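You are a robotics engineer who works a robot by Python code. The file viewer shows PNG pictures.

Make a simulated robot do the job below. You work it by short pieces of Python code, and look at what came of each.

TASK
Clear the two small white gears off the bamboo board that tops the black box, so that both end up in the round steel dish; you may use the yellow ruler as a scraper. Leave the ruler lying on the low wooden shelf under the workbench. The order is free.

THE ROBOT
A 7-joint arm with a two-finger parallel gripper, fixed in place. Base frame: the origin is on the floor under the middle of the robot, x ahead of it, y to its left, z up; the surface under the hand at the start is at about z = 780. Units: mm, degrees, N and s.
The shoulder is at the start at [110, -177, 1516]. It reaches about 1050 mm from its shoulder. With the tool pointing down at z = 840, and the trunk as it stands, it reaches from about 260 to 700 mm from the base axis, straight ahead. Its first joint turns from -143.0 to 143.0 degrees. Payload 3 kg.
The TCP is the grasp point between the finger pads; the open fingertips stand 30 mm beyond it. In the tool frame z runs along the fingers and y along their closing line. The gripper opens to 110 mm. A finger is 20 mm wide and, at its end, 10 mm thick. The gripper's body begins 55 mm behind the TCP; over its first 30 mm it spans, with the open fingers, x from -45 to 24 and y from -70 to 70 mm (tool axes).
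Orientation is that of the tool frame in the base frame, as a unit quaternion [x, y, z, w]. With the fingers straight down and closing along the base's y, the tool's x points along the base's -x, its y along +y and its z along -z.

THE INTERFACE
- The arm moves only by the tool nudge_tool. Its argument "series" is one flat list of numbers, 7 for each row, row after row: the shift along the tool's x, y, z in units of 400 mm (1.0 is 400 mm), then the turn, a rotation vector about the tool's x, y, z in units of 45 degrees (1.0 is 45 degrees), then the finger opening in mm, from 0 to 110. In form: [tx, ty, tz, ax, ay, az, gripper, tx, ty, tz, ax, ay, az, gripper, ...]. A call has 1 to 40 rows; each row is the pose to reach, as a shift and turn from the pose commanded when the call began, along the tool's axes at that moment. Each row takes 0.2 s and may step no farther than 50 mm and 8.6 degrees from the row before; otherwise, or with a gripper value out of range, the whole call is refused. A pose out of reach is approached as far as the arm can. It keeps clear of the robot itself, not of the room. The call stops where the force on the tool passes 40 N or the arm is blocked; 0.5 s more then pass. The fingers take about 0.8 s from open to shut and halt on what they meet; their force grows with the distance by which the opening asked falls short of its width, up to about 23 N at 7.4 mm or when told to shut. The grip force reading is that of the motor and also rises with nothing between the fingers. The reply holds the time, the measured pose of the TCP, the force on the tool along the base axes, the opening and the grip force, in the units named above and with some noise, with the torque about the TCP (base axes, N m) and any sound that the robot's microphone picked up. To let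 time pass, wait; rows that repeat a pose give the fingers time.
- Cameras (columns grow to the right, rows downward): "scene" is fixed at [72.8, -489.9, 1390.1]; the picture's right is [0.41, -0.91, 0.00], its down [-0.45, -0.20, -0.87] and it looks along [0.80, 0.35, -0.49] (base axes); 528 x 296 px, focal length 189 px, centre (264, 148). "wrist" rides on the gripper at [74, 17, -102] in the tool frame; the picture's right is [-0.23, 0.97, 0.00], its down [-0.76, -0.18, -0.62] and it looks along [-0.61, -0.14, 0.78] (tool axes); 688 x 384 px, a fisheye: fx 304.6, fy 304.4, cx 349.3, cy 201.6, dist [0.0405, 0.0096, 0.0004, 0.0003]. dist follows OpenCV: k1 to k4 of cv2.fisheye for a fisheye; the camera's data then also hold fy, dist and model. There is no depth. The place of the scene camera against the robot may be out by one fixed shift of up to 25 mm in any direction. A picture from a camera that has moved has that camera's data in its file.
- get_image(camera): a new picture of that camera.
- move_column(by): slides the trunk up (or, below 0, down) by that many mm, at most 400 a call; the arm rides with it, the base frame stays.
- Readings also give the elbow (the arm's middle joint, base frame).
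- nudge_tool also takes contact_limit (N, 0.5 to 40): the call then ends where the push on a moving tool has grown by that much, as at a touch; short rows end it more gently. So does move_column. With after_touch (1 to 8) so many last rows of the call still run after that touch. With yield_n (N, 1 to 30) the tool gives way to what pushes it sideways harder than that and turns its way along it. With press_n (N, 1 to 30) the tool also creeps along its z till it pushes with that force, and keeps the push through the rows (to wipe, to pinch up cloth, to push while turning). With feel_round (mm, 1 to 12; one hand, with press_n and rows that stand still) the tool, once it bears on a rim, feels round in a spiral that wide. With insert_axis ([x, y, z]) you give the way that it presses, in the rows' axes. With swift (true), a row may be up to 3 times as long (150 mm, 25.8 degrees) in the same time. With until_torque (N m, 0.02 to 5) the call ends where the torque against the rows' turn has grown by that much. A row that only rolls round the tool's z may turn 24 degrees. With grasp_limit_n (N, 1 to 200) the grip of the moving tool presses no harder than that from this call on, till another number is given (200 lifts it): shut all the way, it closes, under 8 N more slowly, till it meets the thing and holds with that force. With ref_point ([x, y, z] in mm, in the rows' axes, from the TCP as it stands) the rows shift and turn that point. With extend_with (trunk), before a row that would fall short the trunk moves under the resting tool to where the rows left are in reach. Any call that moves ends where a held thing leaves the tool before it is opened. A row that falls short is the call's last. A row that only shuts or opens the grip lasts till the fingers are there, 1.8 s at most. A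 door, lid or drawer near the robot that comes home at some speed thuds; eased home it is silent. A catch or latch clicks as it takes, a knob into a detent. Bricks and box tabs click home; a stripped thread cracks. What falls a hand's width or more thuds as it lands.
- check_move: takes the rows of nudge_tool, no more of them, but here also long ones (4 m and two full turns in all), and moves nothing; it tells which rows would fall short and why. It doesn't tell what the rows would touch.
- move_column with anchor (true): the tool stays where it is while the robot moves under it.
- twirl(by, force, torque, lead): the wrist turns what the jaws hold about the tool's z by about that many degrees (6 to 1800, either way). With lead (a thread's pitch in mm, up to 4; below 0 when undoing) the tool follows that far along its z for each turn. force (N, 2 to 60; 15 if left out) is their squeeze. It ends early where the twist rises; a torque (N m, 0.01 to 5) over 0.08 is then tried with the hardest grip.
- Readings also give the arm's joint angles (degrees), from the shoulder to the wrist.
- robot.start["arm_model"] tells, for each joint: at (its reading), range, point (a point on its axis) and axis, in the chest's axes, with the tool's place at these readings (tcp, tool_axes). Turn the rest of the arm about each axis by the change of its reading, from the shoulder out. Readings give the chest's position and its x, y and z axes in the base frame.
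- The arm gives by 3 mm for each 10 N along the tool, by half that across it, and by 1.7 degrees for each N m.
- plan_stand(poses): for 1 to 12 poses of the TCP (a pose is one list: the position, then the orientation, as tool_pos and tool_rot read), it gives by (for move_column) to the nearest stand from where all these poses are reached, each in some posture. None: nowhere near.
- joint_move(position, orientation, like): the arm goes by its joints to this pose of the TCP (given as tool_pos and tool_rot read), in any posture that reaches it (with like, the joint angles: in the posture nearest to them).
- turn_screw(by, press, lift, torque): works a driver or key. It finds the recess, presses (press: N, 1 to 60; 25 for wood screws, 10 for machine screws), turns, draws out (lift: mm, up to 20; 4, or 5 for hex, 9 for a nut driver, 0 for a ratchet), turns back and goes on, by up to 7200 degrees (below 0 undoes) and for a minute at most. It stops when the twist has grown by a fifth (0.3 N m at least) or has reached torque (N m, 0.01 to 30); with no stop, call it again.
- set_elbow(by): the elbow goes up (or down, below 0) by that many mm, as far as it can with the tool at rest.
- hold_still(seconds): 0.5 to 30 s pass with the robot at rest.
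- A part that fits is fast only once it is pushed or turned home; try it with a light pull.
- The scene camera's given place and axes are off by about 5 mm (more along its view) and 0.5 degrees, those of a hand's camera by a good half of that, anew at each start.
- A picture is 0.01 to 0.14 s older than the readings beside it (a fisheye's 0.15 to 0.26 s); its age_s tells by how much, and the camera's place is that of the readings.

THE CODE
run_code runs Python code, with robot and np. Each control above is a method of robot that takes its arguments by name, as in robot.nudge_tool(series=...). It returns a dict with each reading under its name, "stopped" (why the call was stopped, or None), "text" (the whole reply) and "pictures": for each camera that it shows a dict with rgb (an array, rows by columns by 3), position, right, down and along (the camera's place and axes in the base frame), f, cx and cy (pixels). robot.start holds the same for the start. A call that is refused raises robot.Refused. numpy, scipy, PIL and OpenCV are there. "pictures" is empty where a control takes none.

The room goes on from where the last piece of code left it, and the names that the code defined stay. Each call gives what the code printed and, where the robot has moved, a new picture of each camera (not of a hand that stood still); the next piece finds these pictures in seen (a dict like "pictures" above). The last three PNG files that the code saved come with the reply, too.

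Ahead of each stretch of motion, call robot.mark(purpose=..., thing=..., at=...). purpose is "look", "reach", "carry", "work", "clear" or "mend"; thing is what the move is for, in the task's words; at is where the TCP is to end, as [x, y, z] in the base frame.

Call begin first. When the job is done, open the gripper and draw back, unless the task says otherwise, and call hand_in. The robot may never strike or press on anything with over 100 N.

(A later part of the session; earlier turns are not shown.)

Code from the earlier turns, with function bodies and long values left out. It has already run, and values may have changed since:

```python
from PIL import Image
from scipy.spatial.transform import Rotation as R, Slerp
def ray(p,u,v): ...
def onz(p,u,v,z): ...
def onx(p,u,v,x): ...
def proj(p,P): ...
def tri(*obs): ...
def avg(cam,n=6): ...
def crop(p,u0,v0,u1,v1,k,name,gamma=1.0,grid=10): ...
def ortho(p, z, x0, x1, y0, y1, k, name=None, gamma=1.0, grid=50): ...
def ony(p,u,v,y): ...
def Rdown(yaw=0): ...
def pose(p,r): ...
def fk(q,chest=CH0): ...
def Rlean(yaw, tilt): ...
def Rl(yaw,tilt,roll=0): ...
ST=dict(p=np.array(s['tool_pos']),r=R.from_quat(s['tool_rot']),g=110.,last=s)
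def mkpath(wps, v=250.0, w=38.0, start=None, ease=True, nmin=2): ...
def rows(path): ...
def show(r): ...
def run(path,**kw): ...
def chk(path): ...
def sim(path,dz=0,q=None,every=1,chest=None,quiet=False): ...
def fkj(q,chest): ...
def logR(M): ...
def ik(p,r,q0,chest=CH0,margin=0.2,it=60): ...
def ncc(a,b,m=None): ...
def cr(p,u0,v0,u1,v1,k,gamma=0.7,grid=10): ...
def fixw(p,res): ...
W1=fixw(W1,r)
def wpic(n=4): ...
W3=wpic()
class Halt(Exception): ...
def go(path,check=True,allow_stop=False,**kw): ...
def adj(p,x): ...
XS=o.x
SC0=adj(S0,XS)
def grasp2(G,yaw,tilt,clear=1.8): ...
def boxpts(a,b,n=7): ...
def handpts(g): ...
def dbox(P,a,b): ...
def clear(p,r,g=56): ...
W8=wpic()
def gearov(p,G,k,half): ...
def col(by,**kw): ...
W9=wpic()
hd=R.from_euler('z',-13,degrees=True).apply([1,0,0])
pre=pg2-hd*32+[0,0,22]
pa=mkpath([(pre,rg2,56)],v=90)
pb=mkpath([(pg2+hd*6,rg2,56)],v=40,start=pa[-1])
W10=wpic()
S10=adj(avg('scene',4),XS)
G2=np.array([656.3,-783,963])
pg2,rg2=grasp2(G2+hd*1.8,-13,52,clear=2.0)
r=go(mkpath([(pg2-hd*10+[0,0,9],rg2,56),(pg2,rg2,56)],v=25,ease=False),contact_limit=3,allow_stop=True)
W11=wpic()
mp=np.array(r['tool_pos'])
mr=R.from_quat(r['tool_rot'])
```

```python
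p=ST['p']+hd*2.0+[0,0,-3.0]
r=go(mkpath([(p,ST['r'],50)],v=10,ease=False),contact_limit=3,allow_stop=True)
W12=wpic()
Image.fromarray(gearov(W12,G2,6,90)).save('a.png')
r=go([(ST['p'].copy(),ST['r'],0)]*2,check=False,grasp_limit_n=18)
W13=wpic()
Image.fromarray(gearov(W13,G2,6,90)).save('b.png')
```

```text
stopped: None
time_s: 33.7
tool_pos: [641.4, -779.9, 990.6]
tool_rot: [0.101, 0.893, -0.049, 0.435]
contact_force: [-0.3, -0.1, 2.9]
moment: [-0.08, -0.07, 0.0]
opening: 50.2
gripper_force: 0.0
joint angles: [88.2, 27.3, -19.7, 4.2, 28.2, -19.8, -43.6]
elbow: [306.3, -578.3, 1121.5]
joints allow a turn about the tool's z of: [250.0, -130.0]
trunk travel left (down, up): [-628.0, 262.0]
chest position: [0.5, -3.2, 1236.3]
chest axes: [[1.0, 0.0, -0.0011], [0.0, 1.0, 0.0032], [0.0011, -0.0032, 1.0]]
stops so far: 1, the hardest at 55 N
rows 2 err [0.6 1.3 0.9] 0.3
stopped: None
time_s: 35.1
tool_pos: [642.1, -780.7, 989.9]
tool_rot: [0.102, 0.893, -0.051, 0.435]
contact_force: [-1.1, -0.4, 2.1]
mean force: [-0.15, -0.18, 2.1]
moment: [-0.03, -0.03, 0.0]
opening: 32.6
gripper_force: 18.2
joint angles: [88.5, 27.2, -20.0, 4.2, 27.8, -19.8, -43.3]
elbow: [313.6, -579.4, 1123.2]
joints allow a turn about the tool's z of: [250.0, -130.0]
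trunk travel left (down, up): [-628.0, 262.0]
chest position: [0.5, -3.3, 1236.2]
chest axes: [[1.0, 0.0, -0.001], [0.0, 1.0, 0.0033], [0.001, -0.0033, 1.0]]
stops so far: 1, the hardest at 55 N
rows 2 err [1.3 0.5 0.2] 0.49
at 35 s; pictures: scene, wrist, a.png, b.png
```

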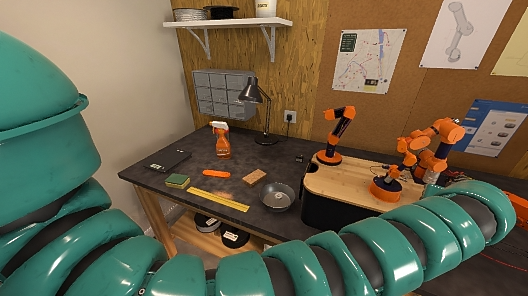

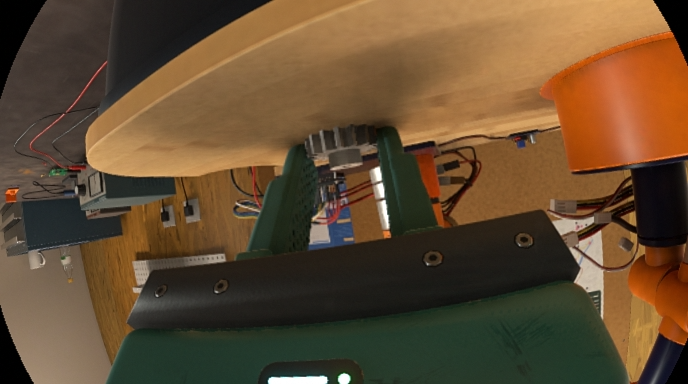

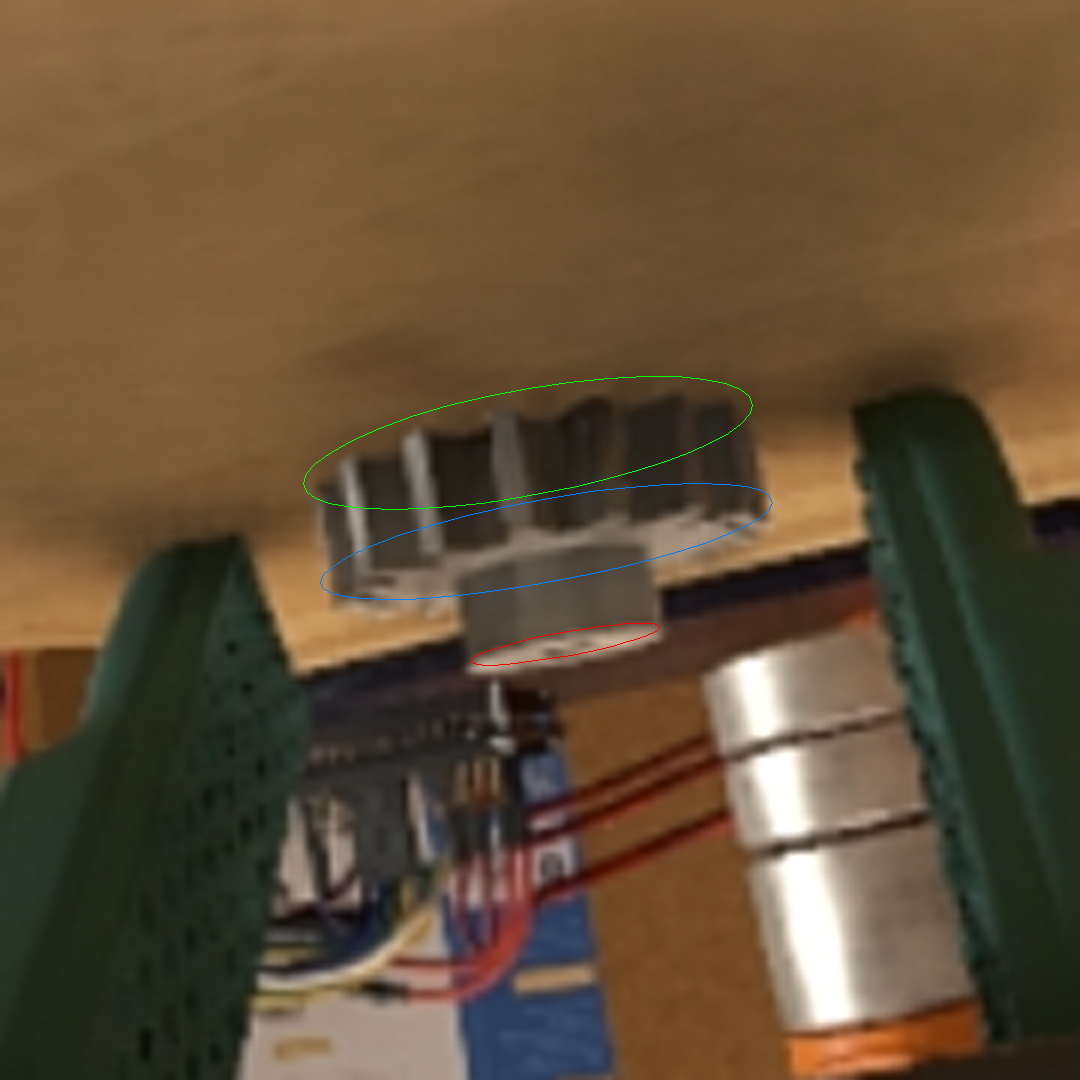

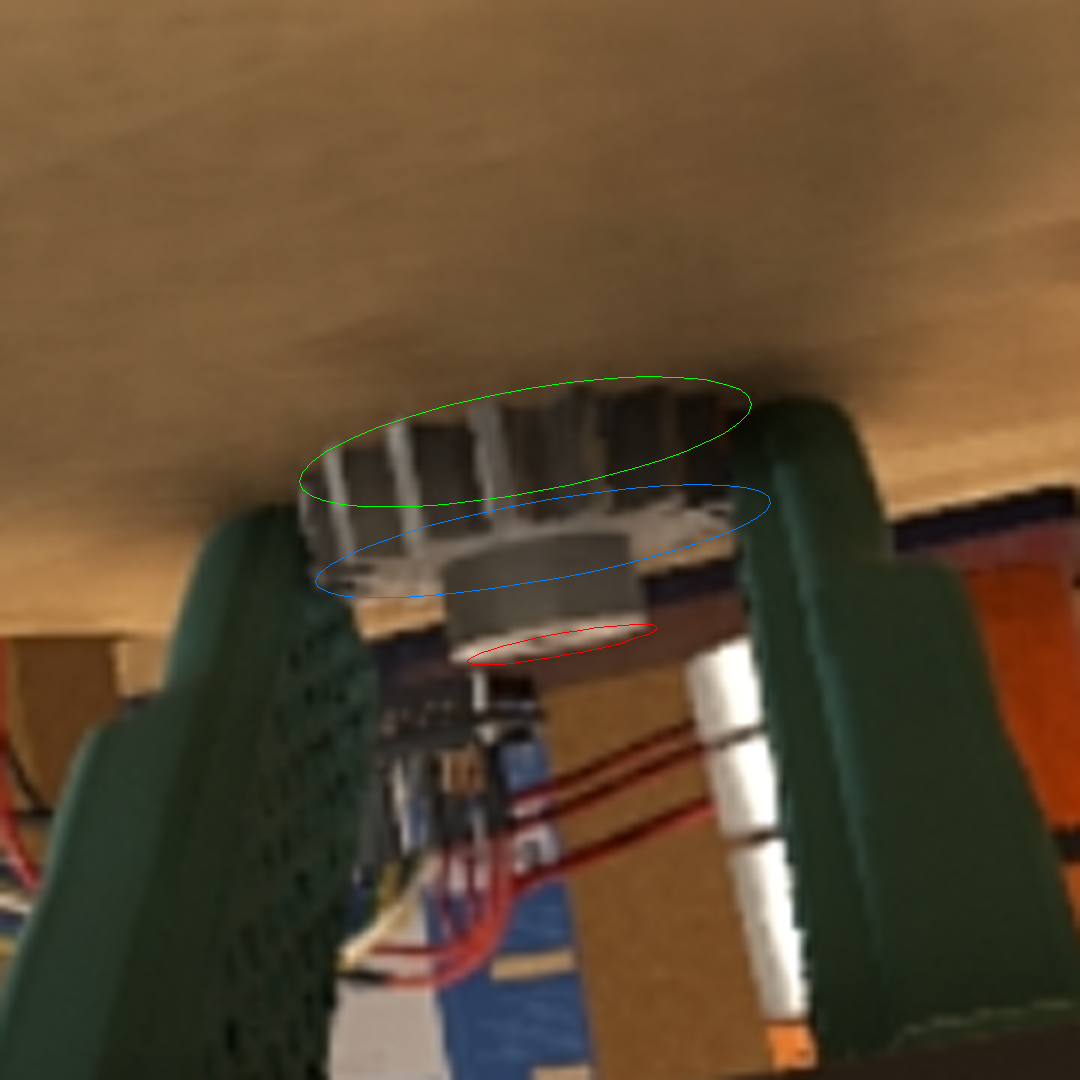

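```python
robot.mark(purpose='carry',thing='right small white gear',at=[616,-291,822])
p=ST['p'].copy()
r=go(mkpath([(p-hd*3+[0,0,10],rg2,0),(p-hd*16+[0,0,26],rg2,0)],v=25,ease=False),contact_limit=8)
W14=wpic()
CH=np.array(r['chest position'])
for tl in (20,25,30,35):
    rd2=Rl(0,tl); 
    w=[([530,-752,1034],rg2,0),([500,-620,1036],Rl(-12,50),0),([505,-440,1030],Rl(-8,45),0),([550,-300,985],Rl(-2,38),0),([600,-289,900],rd2,0),([612,-290,840],rd2,0)]
    pc=mkpath(w,v=170); print(tl,len(pc)); chk(pc); print({k:min(clear(x[0],x[1],33)[k] for x in pc) for k in ('base','toy','box')}); print(sim(pc,every=4,quiet=tl!=30))
```

```text
RESYNC to measured
stopped: stopped in row 7: the held thing left the tool; the commanded pose is now the measured one
time_s: 37.2
tool_pos: [625.6, -776.4, 1015.3]
tool_rot: [0.102, 0.892, -0.052, 0.437]
contact_force: [0.5, 0.1, 0.4]
moment: [0.01, 0.05, 0.02]
opening: 16.6
gripper_force: 0.0
joint angles: [94.9, 27.0, -23.7, 5.4, 24.8, -21.0, -40.3]
elbow: [292.0, -577.2, 1132.2]
joints allow a turn about the tool's z of: [240.0, -130.0]
trunk travel left (down, up): [-631.0, 259.0]
chest position: [0.5, -4.5, 1239.8]
chest axes: [[1.0, 0.0001, -0.0012], [-0.0001, 1.0, 0.0033], [0.0012, -0.0033, 1.0]]
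stops so far: 1, the hardest at 55 N
stopped in row 7: the held thing left the tool; the commanded pose is now the measured one
rows 7 err [ 0.3  1.3 -0.4] 0.34
Traceback (most recent call last):
  File "code28", line 4, in <module>
    r=go(mkpath([(p-hd*3+[0,0,10],rg2,0),(p-hd*16+[0,0,26],rg2,0)],v=25,ease=False),contact_limit=8)
  File "code17", line 8, in go
    if r['stopped'] and not allow_stop: raise Halt(r['stopped'])
                                        ^^^^^^^^^^^^^^^^^^^^^^^^
Halt: stopped in row 7: the held thing left the tool; the commanded pose is now the measured one
at 37 s; pictures: scene, wrist
```

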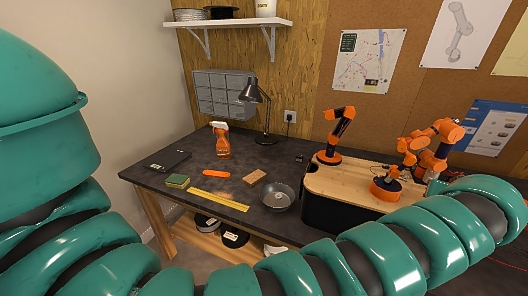

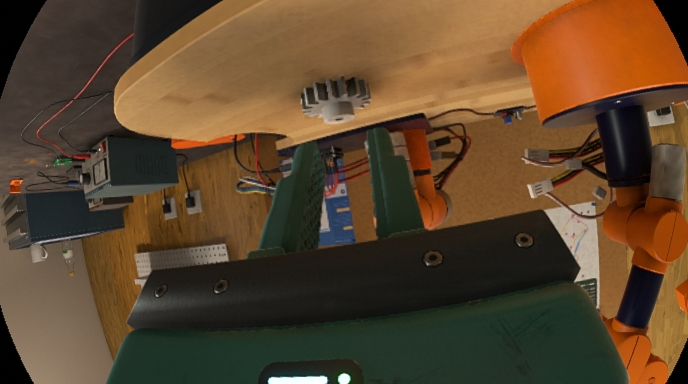

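```python
W14=wpic()
crop(W14,280,55,390,145,11,'a.png',0.9)
print(W14['position'])
```

```text
[ 507.3 -728.6 1020.5]
at 38 s; pictures: a.png
```

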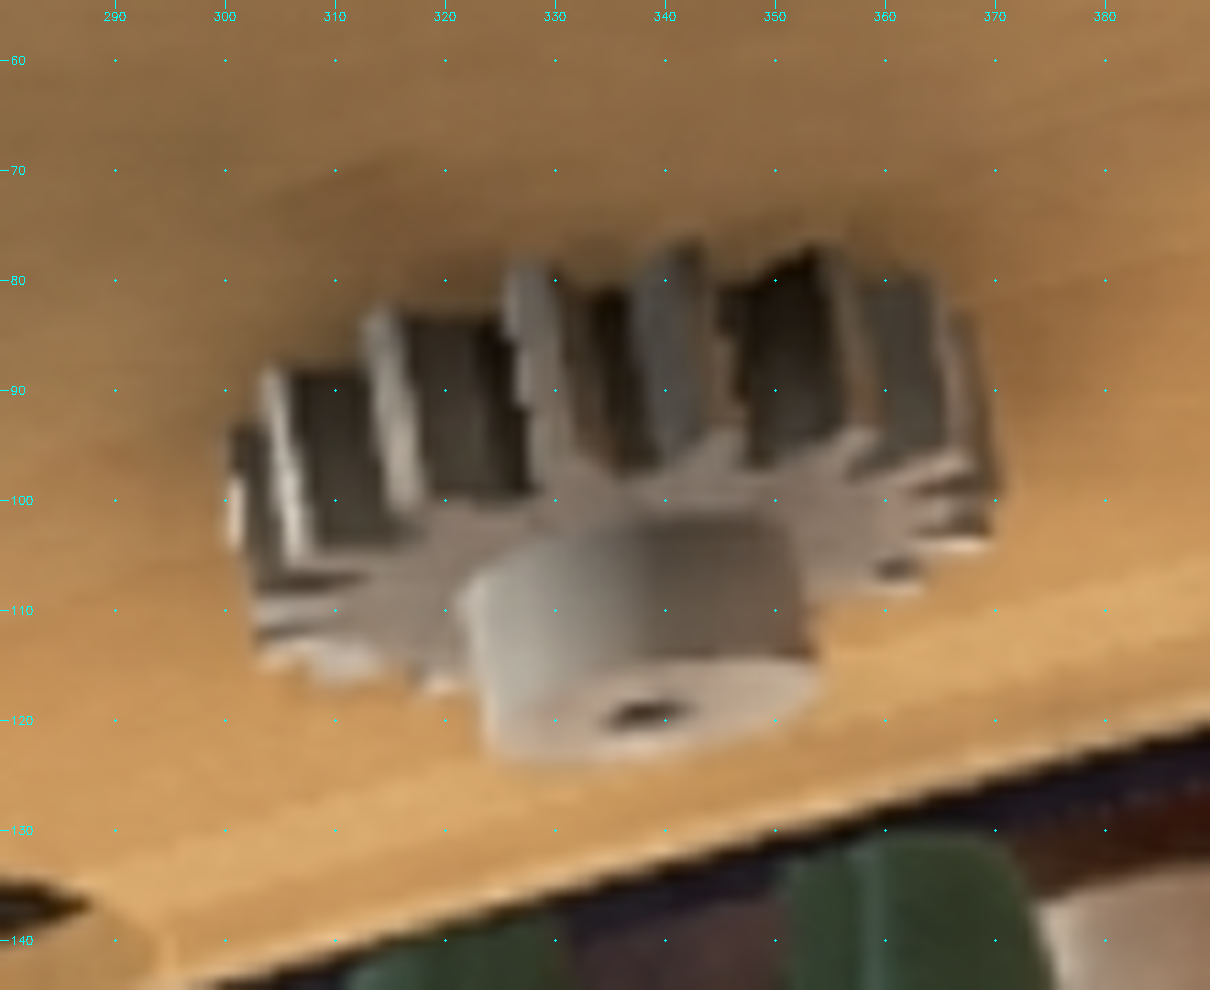

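```python
o_,d_=ray(W14,336.5,105.3); print('by width',o_+d_*161.3,o_+d_*158.3,'by height',onz(W14,336.5,105.3,971.7),onz(W14,338.5,119.3,979))
for n,W in (('W10',W10),('W11',W11),('W12',W12),('W13',W13)): print(n,W['position'],proj(W,G2+[0,0,8]))
Image.fromarray(np.vstack([np.hstack([cr(W12,285,105,405,185,7,0.6),cr(W13,285,105,405,185,7,0.6)]),np.hstack([cr(W3,285,115,405,195,7,0.8),cr(W10,285,80,405,160,7,0.7)])])).save('a.png')
```

```text
by width [ 651.  -782.   970.4] [ 648.3 -781.   971.3] by height [ 647.1 -780.5  971.7] [ 647.6 -781.   979. ]
W10 [ 488.4 -725.3 1019.8] [345.  120.6]
W11 [ 520.6 -731.9  997.5] [341.6 149.2]
W12 [ 523.3 -732.5  996.8] [341.7 148.5]
W13 [ 523.4 -734.   995.4] [345.1 150.4]
at 38 s; pictures: a.png
```

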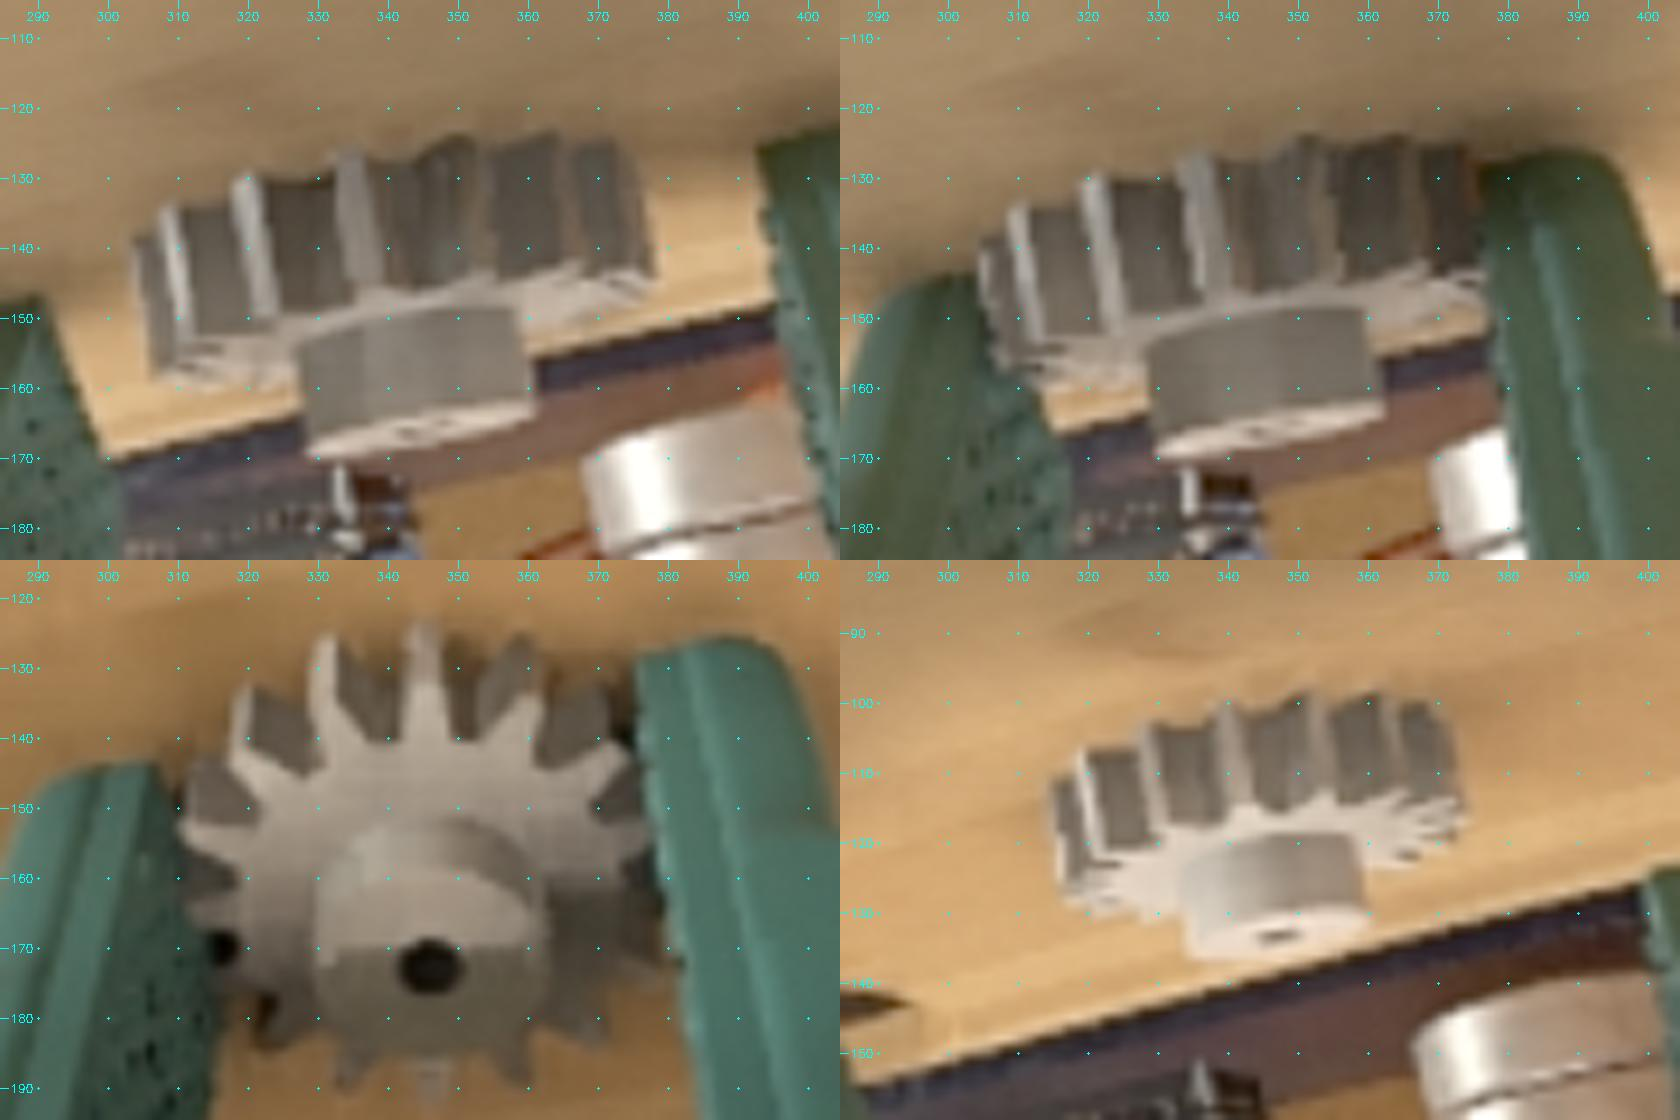

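```python
print('elbow',tri((W10,609,345),(SC0,409,160.5)),'shoulder',tri((W10,636,230),(SC0,394,173),(W1,25,211),(W8,550,186.5)))
p10=np.array([606.0,-774.9,1013.6]); r10=R.from_quat([0.103,0.893,-0.048,0.435])
for c in ([-45,70,-55],[-45,70,-105],[24,70,-55],[-24,65,-55],[-24,60,-100],[24,65,-55],[-45,30,-85]): print(c,proj(S10,p10+r10.apply(c)))
Image.fromarray(np.hstack([cr(W10,540,180,688,384,4,0.8,20)[:800],cr(S10,400,160,480,240,10,0.8,10)[:800]])).save('a.png')
def dcap(P,a,b,rad):
    a=np.array(a,float);b=np.array(b,float);t=np.clip((P-a)@(b-a)/((b-a)@(b-a)),0,1); return (np.linalg.norm(P-a-t[:,None]*(b-a),axis=1)-rad).min()
def clear(p,r,g=56):
    P=r.apply(handpts(g))+p
    base=np.hypot(np.maximum(np.hypot(P[:,0]-647,P[:,1]+645)-42,0),np.maximum(P[:,2]-1006,0)).min()
    arm=min(dcap(P,[620,-647,1056],[670,-647,1056],16),dcap(P,[620,-668,1108],[670,-668,1108],18),dcap(P,[630,-647,1056],[630,-668,1108],12),dcap(P,[650,-668,1108],[650,-635,1160],22),dcap(P,[647,-645,1000],[647,-645,1056],16))
    return dict(base=round(base),toy=round(arm),big=round(dbox(P,[735,-830,963],[830,-660,1200]).min()),box=round(dbox(P,[560,-890,780],[840,-380,963]).min()))
CH=np.array(ST['last']['chest position']); qn=np.array(ST['last']['joint angles'])
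for G in ([649,-781,963.],[590,-770,963.]):
  for yaw,tilt in (((-21,34),(-21,38),(-21,42),(-21,46)) if G[0]>600 else ((-21,16),(-21,20),(-21,24),(-21,28))):
    p,r_=grasp2(np.array(G),yaw,tilt); rad=(p-[110,-177.7,p[2]]); rad/=np.linalg.norm(rad); m=-10
    for e in range(0,50,2):
        if ik(p+rad*e,r_,qn,CH,it=150)[1]<0.5: m=e
        else: break
    print(G,yaw,tilt,p,clear(p,r_),m)
```

```text
elbow (array([ 619.6, -665.3, 1106.2]), [1.7, 1.7]) shoulder (array([ 620.2, -648.2, 1054.8]), [1.5, 3.9, 3.1, 1.7])
[-45, 70, -55] [423.3 173.9]
[-45, 70, -105] [428.6 171.6]
[24, 70, -55] [414.3 198.7]
[-24, 65, -55] [422.9 182.1]
[-24, 60, -100] [430.3 181.7]
[24, 65, -55] [416.6 199.5]
[-45, 30, -85] [447.4 178.8]
[649, -781, 963.0] -21 34 [ 641.1 -778.   995.3] {'base': 26, 'toy': 15, 'big': 57, 'box': 2} 8
[649, -781, 963.0] -21 38 [ 639.1 -777.2  994.6] {'base': 23, 'toy': 14, 'big': 58, 'box': 2} 18
[649, -781, 963.0] -21 42 [ 637.2 -776.5  993.8] {'base': 21, 'toy': 12, 'big': 59, 'box': 2} 28
[649, -781, 963.0] -21 46 [ 635.3 -775.8  992.8] {'base': 19, 'toy': 10, 'big': 59, 'box': 2} 36
[590, -770, 963.0] -21 16 [ 591.3 -770.5  996.4] {'base': 49, 'toy': 18, 'big': 92, 'box': 2} -10
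[590, -770, 963.0] -21 20 [ 589.2 -769.7  996.4] {'base': 49, 'toy': 18, 'big': 99, 'box': 2} 10
[590, -770, 963.0] -21 24 [ 587.1 -768.9  996.3] {'base': 49, 'toy': 18, 'big': 105, 'box': 2} 22
[590, -770, 963.0] -21 28 [ 585.1 -768.1  996. ] {'base': 49, 'toy': 18, 'big': 112, 'box': 2} 34
at 38 s; pictures: a.png
```

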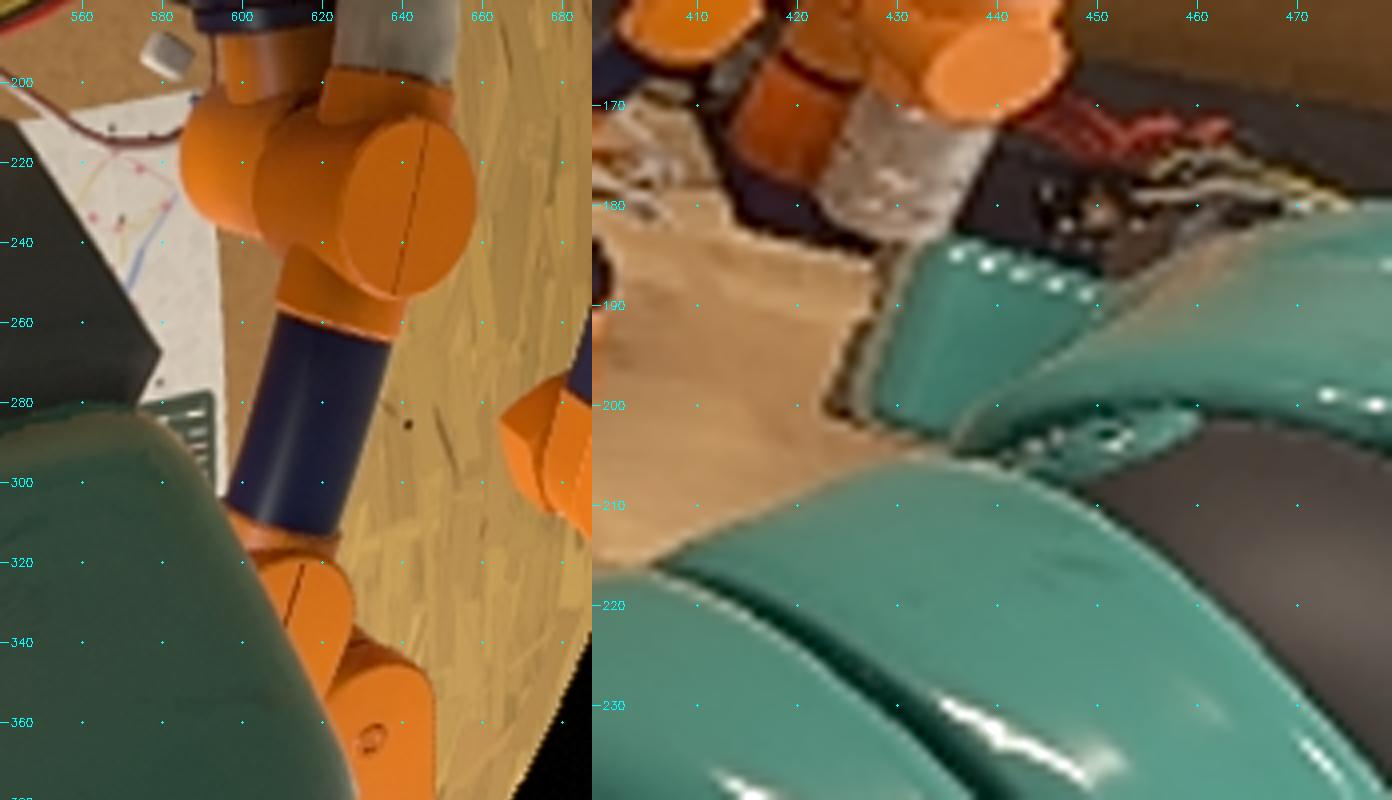

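```python
G2=np.array([649.3,-781.3,963]); hd=R.from_euler('z',-21,degrees=True).apply([1,0,0])
pg2,rg2=grasp2(G2-hd*1.0,-21,38,clear=1.5)
robot.mark(purpose='mend',thing='right small white gear',at=[float(x) for x in pg2])
pa=[(p_,r_,54) for p_,r_,g_ in mkpath([(pg2-hd*5+[0,0,18],rg2,54)],v=60,w=18)]
chk(pa+mkpath([(pg2+hd*4,rg2,54)],v=25,start=pa[-1]))
r=go(pa)
W15=wpic(); S15=adj(avg('scene',4),XS)
Image.fromarray(gearov(W15,G2,8,60)).save('a.png')
crop(S15,350,120,528,280,7,'b.png',0.8)
```

```text
every row is in reach
RESYNC to measured
stopped: None
time_s: 39.5
tool_pos: [632.6, -775.0, 1014.6]
tool_rot: [0.172, 0.93, -0.058, 0.32]
contact_force: [0.0, 1.0, 0.2]
moment: [-0.02, 0.0, -0.01]
opening: 53.7
gripper_force: 0.1
joint angles: [86.0, 32.6, -20.8, 0.6, 20.7, -21.1, -25.7]
elbow: [337.5, -573.5, 1200.9]
joints allow a turn about the tool's z of: [210.0, -140.0]
trunk travel left (down, up): [-631.0, 259.0]
chest position: [1.3, -4.3, 1235.5]
chest axes: [[1.0, 0.0, -0.0014], [0.0, 1.0, 0.0034], [0.0014, -0.0034, 1.0]]
stops so far: 1, the hardest at 55 N
rows 7 err [-1.2  0.4  2.3] 0.16
at 39 s; pictures: scene, wrist, a.png, b.png
```

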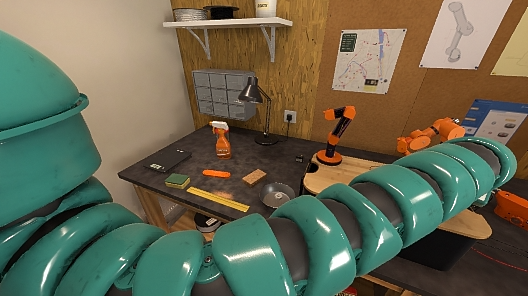

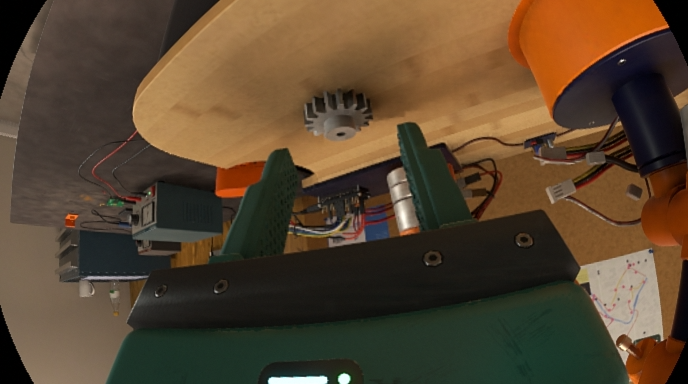

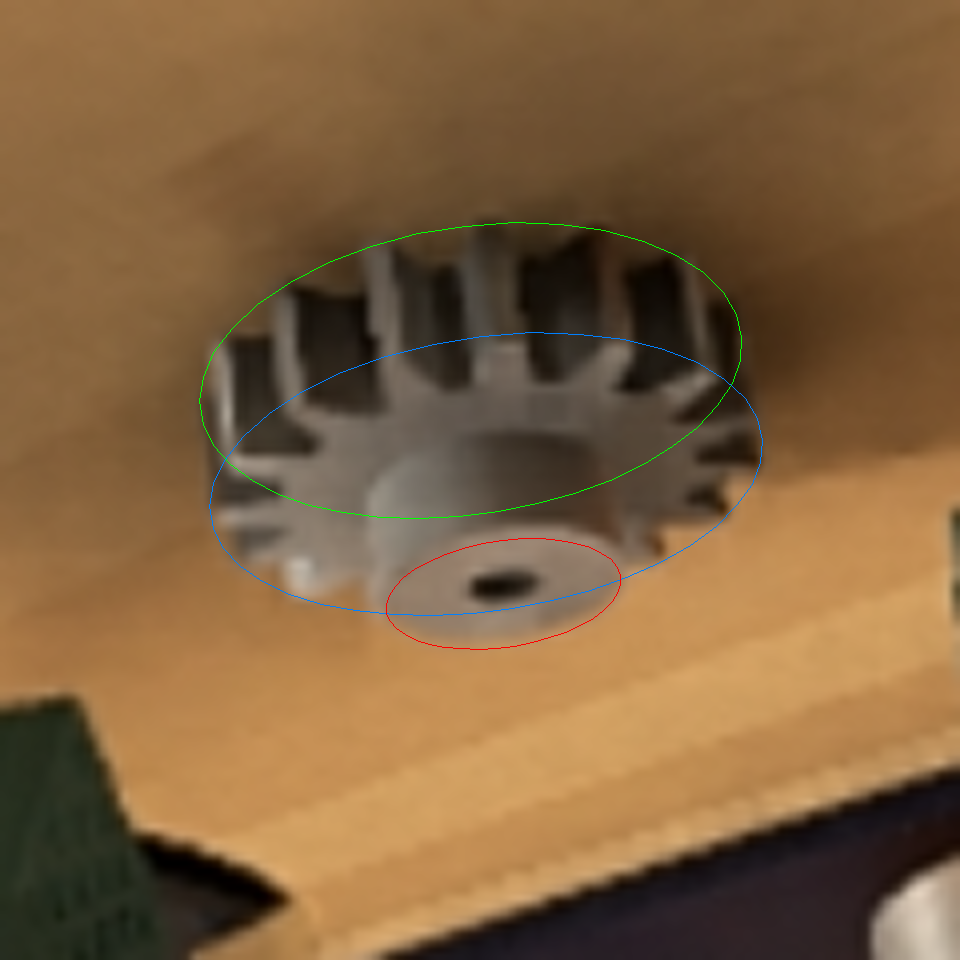

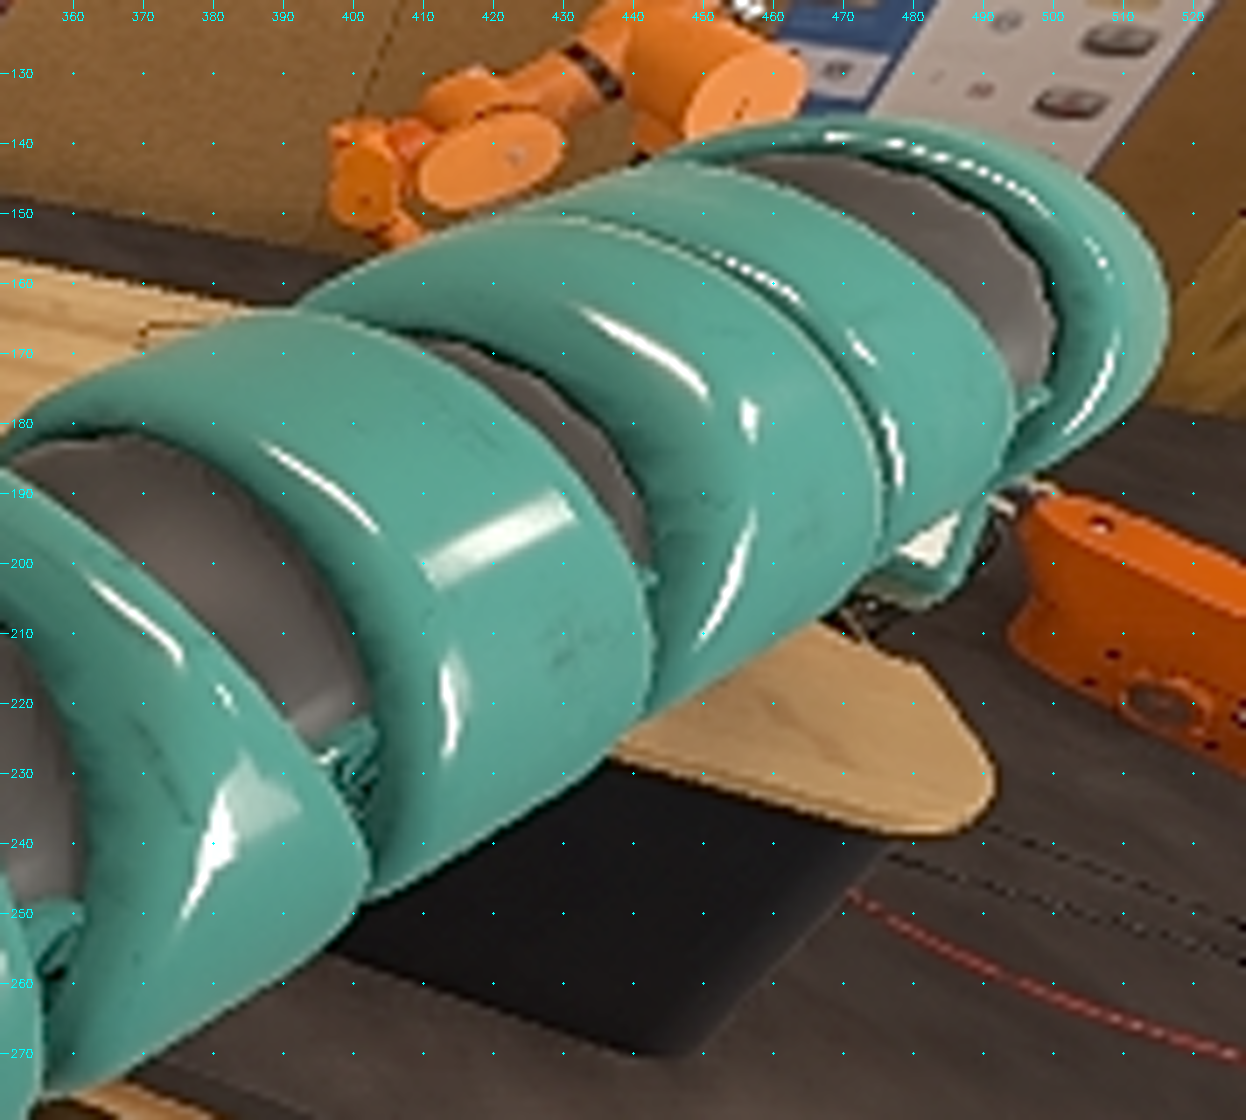

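```python
r=go(mkpath([(pg2+[0,0,-0.3],rg2,50)],v=22,ease=False),contact_limit=2.5,allow_stop=True)
W16=wpic()
mp=np.array(r['tool_pos']);mr=R.from_quat(r['tool_rot']); print('corner',mp+mr.apply([10,0,30]))
Image.fromarray(gearov(W16,G2,6,90)).save('a.png')
```

```text
RESYNC to measured
stopped: stopped in row 5: the force on the tool changed by as much as was asked; the commanded pose now lies on the row's line, as far along as the tool got
time_s: 41.3
tool_pos: [637.9, -778.4, 993.5]
tool_rot: [0.172, 0.929, -0.061, 0.321]
contact_force: [-2.6, 0.6, 3.5]
moment: [0.06, -0.02, 0.05]
opening: 51.1
gripper_force: 0.0
joint angles: [83.4, 32.0, -19.3, 0.4, 20.0, -20.4, -27.0]
elbow: [340.5, -574.6, 1187.5]
joints allow a turn about the tool's z of: [210.0, -140.0]
trunk travel left (down, up): [-626.0, 264.0]
chest position: [1.6, -3.0, 1234.8]
chest axes: [[1.0, 0.0001, -0.0011], [-0.0001, 1.0, 0.0031], [0.0011, -0.0031, 1.0]]
stops so far: 1, the hardest at 55 N
stopped in row 5: the force on the tool changed by as much as was asked; the commanded pose now lies on the row's line, as far along as the tool got
rows 5 err [-0.6 -1.3 -0.5] 0.23
corner [ 647.8 -782.3  963.7]
at 41 s; pictures: scene, wrist, a.png
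```

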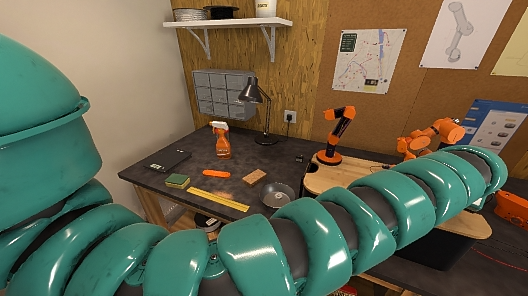

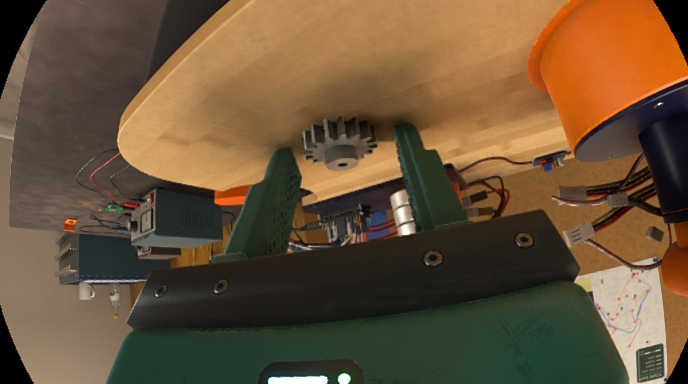

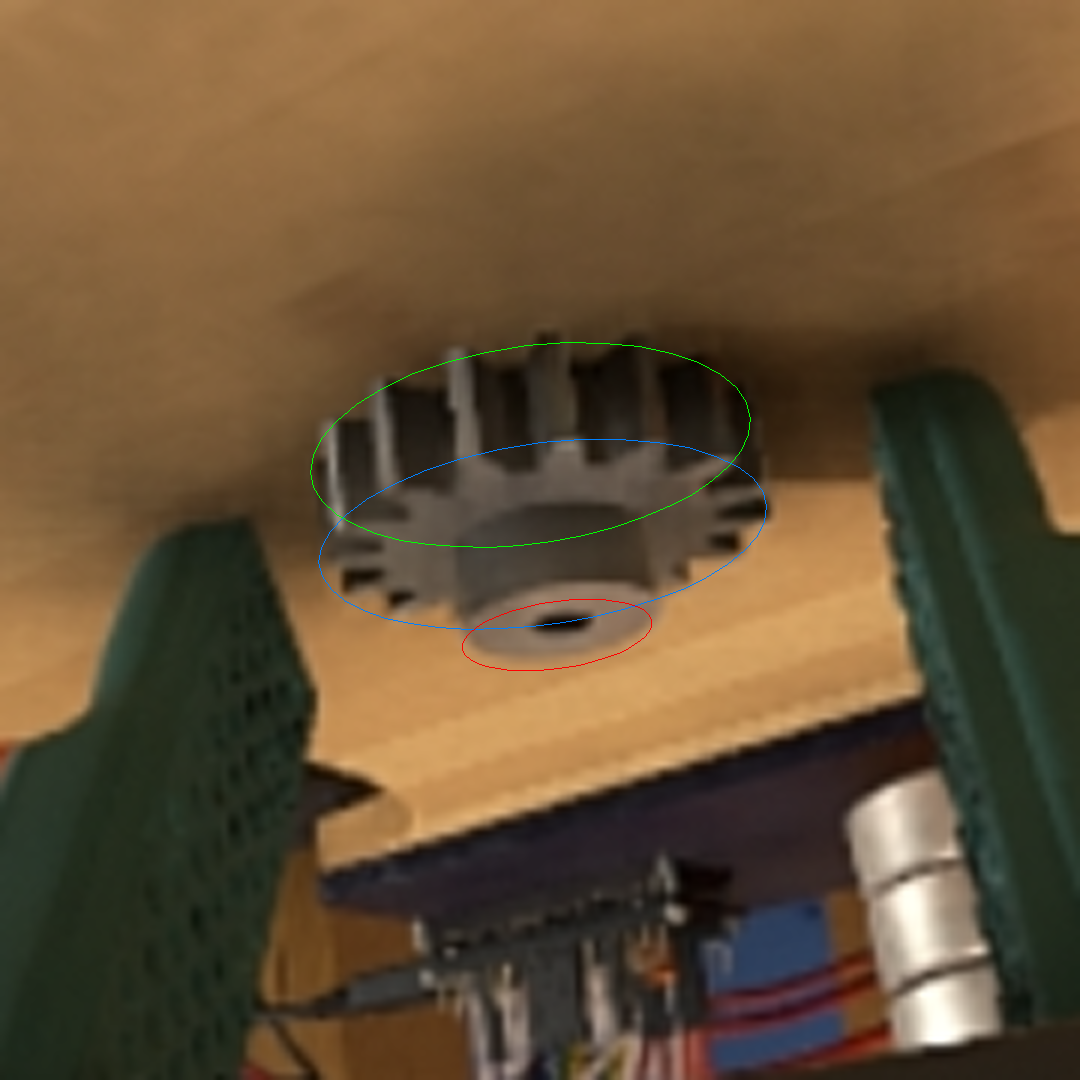

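```python
p=ST['p']+[0,0,0.8]
r=go([(p,ST['r'],0)]*2,check=False,grasp_limit_n=11)
W17=wpic()
robot.mark(purpose='carry',thing='right small white gear',at=[616,-291,820])
p=ST['p'].copy()
try:
    r=go(mkpath([(p-hd*2+[0,0,7],rg2,0),(p+[-48,10,12],rg2,0)],v=25,ease=False),contact_limit=8)
finally:
    W18=wpic()
    Image.fromarray(np.hstack([cr(W17,285,100,405,190,7,0.6),cr(W18,285,100,405,190,7,0.6)])).save('a.png')
```

```text
RESYNC to measured
stopped: None
time_s: 43.0
tool_pos: [640.7, -777.9, 994.2]
tool_rot: [0.172, 0.93, -0.059, 0.319]
contact_force: [-0.2, -0.2, -0.9]
moment: [-0.02, 0.02, 0.01]
opening: 33.1
gripper_force: 10.9
joint angles: [82.8, 32.1, -18.9, 0.4, 20.1, -20.6, -27.0]
elbow: [342.6, -574.9, 1189.5]
joints allow a turn about the tool's z of: [210.0, -140.0]
trunk travel left (down, up): [-626.0, 264.0]
chest position: [1.9, -3.4, 1234.7]
chest axes: [[1.0, 0.0, -0.0014], [0.0, 1.0, 0.0035], [0.0014, -0.0035, 1.0]]
stops so far: 1, the hardest at 55 N
rows 2 err [ 2.8  0.5 -0.1] 0.34
RESYNC to measured
stopped: None
time_s: 45.9
tool_pos: [590.0, -768.9, 1006.4]
tool_rot: [0.173, 0.929, -0.061, 0.32]
contact_force: [-0.6, 0.4, 0.1]
moment: [0.03, 0.0, 0.06]
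opening: 33.1
gripper_force: 11.6
joint angles: [100.9, 31.2, -28.7, 2.5, 17.5, -22.2, -23.4]
elbow: [286.4, -573.2, 1184.0]
joints allow a turn about the tool's z of: [200.0, -140.0]
trunk travel left (down, up): [-626.0, 264.0]
chest position: [1.4, -3.3, 1234.7]
chest axes: [[1.0, 0.0001, -0.0009], [-0.0001, 1.0, 0.0034], [0.0009, -0.0034, 1.0]]
stops so far: 1, the hardest at 55 N
rows 11 err [-2.7 -1.   0.2] 0.22
at 46 s; pictures: scene, wrist, a.png
```

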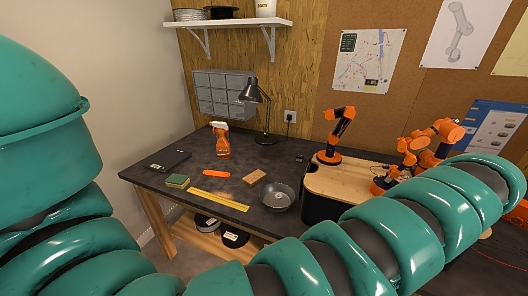

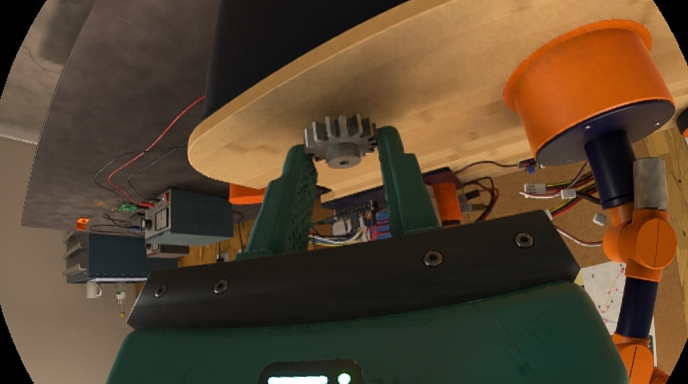

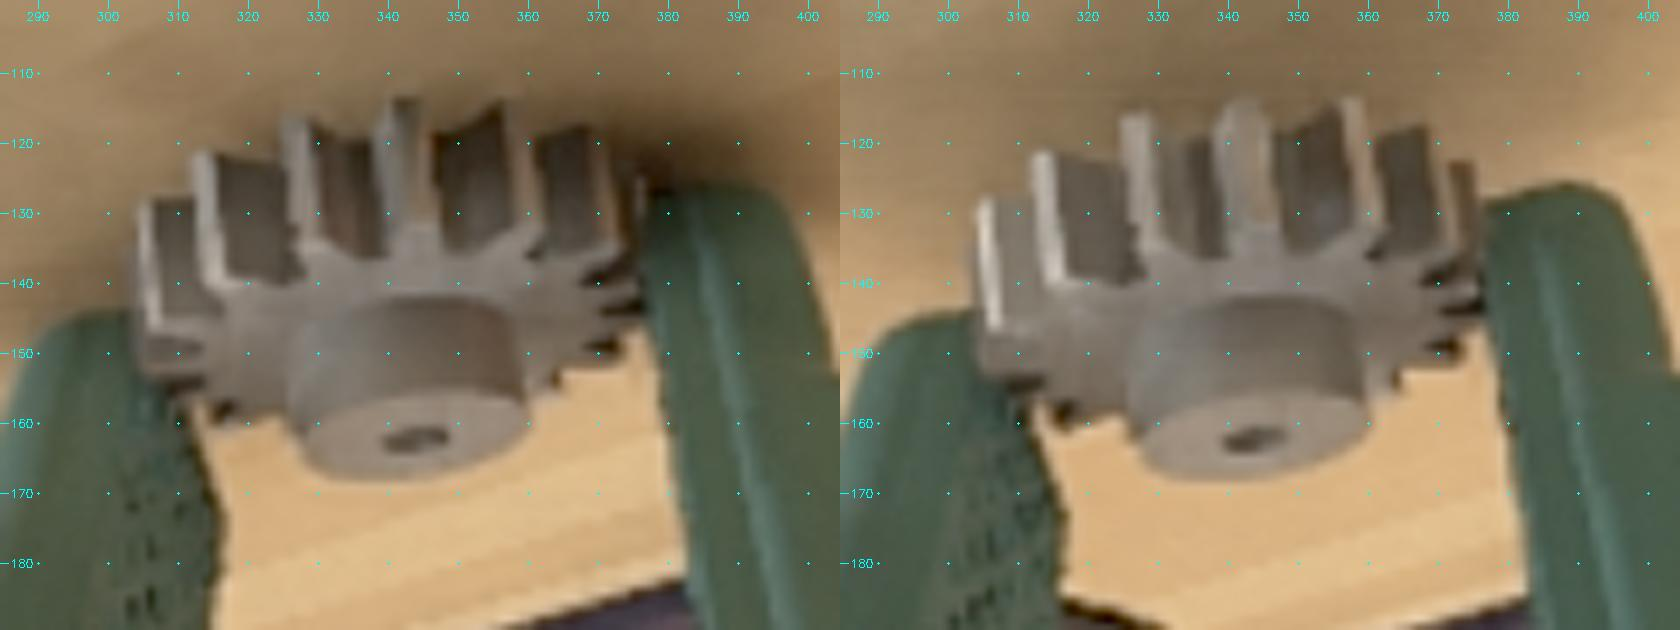

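```python
GD=np.array([626,-291,783.5])
for tl in (20,25,30):
  for mid in (38,46):
    pd2,rd2=grasp2(GD,0,tl,clear=5)
    w=[([535,-745,1024],Rl(-20,(38+mid)/2),0),([510,-620,1026],Rl(-15,mid),0),([515,-440,1022],Rl(-8,mid),0),([555,-300,985],Rl(-2,mid-3),0),([605,-289,900],Rl(0,tl+3),0),(pd2+[0,0,22],rd2,0)]
    pc=mkpath(w,v=150); print(tl,mid,len(pc),pd2); chk(pc); print({k:min(clear(x[0],x[1],33)[k] for x in pc) for k in ('base','toy','box')}); print(sim(pc,every=3,quiet=(tl,mid)!=(30,46)))
```

```text
20 38 25 [ 625.1 -291.   820.1]
would fall short: row 15, 16, 17, 18, 19 (row 15: joint 3, 4 at its end (1 is at the shoulder); short by 21.0 mm and 1.0 degrees; another posture of the arm reaches the last pose; with extend_with the robot looks for a place from which the rows are in reach)
{'base': 59, 'toy': 22, 'box': 16}
(array([ 62.8,  36.8, -35.8, -16.8,  63.8,  -6. , -48.6]), np.float64(225.75305945405535))
20 46 25 [ 625.1 -291.   820.1]
would fall short: row 14, 15, 16, 17, 18, 19, 20 (row 14: joint 3, 4 at its end (1 is at the shoulder); short by 28.0 mm and 1.0 degrees; another posture of the arm reaches the last pose; with extend_with the robot looks for a place from which the rows are in reach)
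{'base': 58, 'toy': 22, 'box': 16}
(array([ 62.8,  36.8, -35.8, -16.8,  63.8,  -6. , -48.6]), np.float64(215.0480452509524))
25 38 25 [ 622.4 -291.   819.9]
would fall short: row 15, 16, 17, 18, 19 (row 15: joint 3, 4 at its end (1 is at the shoulder); short by 20.0 mm and 1.0 degrees; another posture of the arm reaches the last pose; with extend_with the robot looks for a place from which the rows are in reach)
{'base': 59, 'toy': 22, 'box': 16}
(array([ 63. ,  36.8, -35.8, -16.8,  67.4,  -5.3, -52.2]), np.float64(225.7445185743629))
25 46 25 [ 622.4 -291.   819.9]
would fall short: row 14, 15, 16, 17, 18, 19, 20, 21 (row 14: joint 3, 4 at its end (1 is at the shoulder); short by 28.0 mm and 1.0 degrees; another posture of the arm reaches the last pose; with extend_with the robot looks for a place from which the rows are in reach)
{'base': 58, 'toy': 22, 'box': 16}
(array([ 63. ,  36.8, -35.8, -16.8,  67.4,  -5.3, -52.2]), np.float64(215.00409708967211))
30 38 25 [ 619.7 -291.   819.5]
would fall short: row 15, 16, 17, 18, 19, 20 (row 15: joint 3, 4 at its end (1 is at the shoulder); short by 20.0 mm and 1.0 degrees; another posture of the arm reaches the last pose; with extend_with the robot looks for a place from which the rows are in reach)
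{'base': 59, 'toy': 22, 'box': 16}
(array([ 63. ,  36.8, -35.8, -16.8,  74.4,  -4. , -59. ]), np.float64(225.73977531156387))
30 46 25 [ 619.7 -291.   819.5]
would fall short: row 14, 15, 16, 17, 18, 19, 20, 21 (row 14: joint 3, 4 at its end (1 is at the shoulder); short by 28.0 mm and 1.0 degrees; another posture of the arm reaches the last pose; with extend_with the robot looks for a place from which the rows are in reach)
{'base': 58, 'toy': 22, 'box': 16}
0 [ 581.9 -767.3 1009.1] [101.5  32.7 -28.5   3.   21.  -23.4 -22.3] 0.0 elbow [ 285.4 -583.  1183.5]
3 [ 526.6 -727.2 1024.8] [117.1  36.8 -35.8   0.5  40.1 -20.3 -29.4] 17.6 elbow [ 224.9 -570.1 1218.4]
6 [ 510.3 -633.2 1026. ] [116.9  36.8 -35.8  -1.2  51.9 -20.4 -41.9] 90.1 elbow [ 226.7 -569.6 1218.4]
9 [ 511.  -543.7 1025.2] [112.2  36.8 -35.8  -6.4  69.7 -17.3 -66.6] 146.3 elbow [ 258.  -558.7 1218.4]
12 [ 514.2 -454.9 1022.6] [ 102.6   36.8  -35.8  -16.8  109.9  -16.6 -119.8] 188.7 elbow [ 319.3 -528.4 1218.4]
15 [ 528.8 -357.3 1010.6] [  90.5   36.8  -35.8  -16.8  105.2  -14.6 -109.3] 215.0 elbow [ 388.6 -476.  1218.4]
18 [ 559.9 -297.8  979. ] [ 76.2  36.8 -35.8 -16.8 100.9  -9.9 -95.5] 193.1 elbow [ 453.4 -397.8 1218.4]
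21 [ 605.5 -289.   898.6] [ 65.5  36.8 -35.8 -16.5  78.3  -5.2 -64.7] 97.9 elbow [ 488.3 -329.8 1218.4]
24 [ 619.7 -291.   841.5] [ 63.   36.8 -35.8 -16.8  74.4  -4.  -59. ] 52.0 elbow [ 494.5 -313.1 1218.4]
(array([ 63. ,  36.8, -35.8, -16.8,  74.4,  -4. , -59. ]), np.float64(214.98355878665166))
at 46 s; pictures: scene, wrist
```

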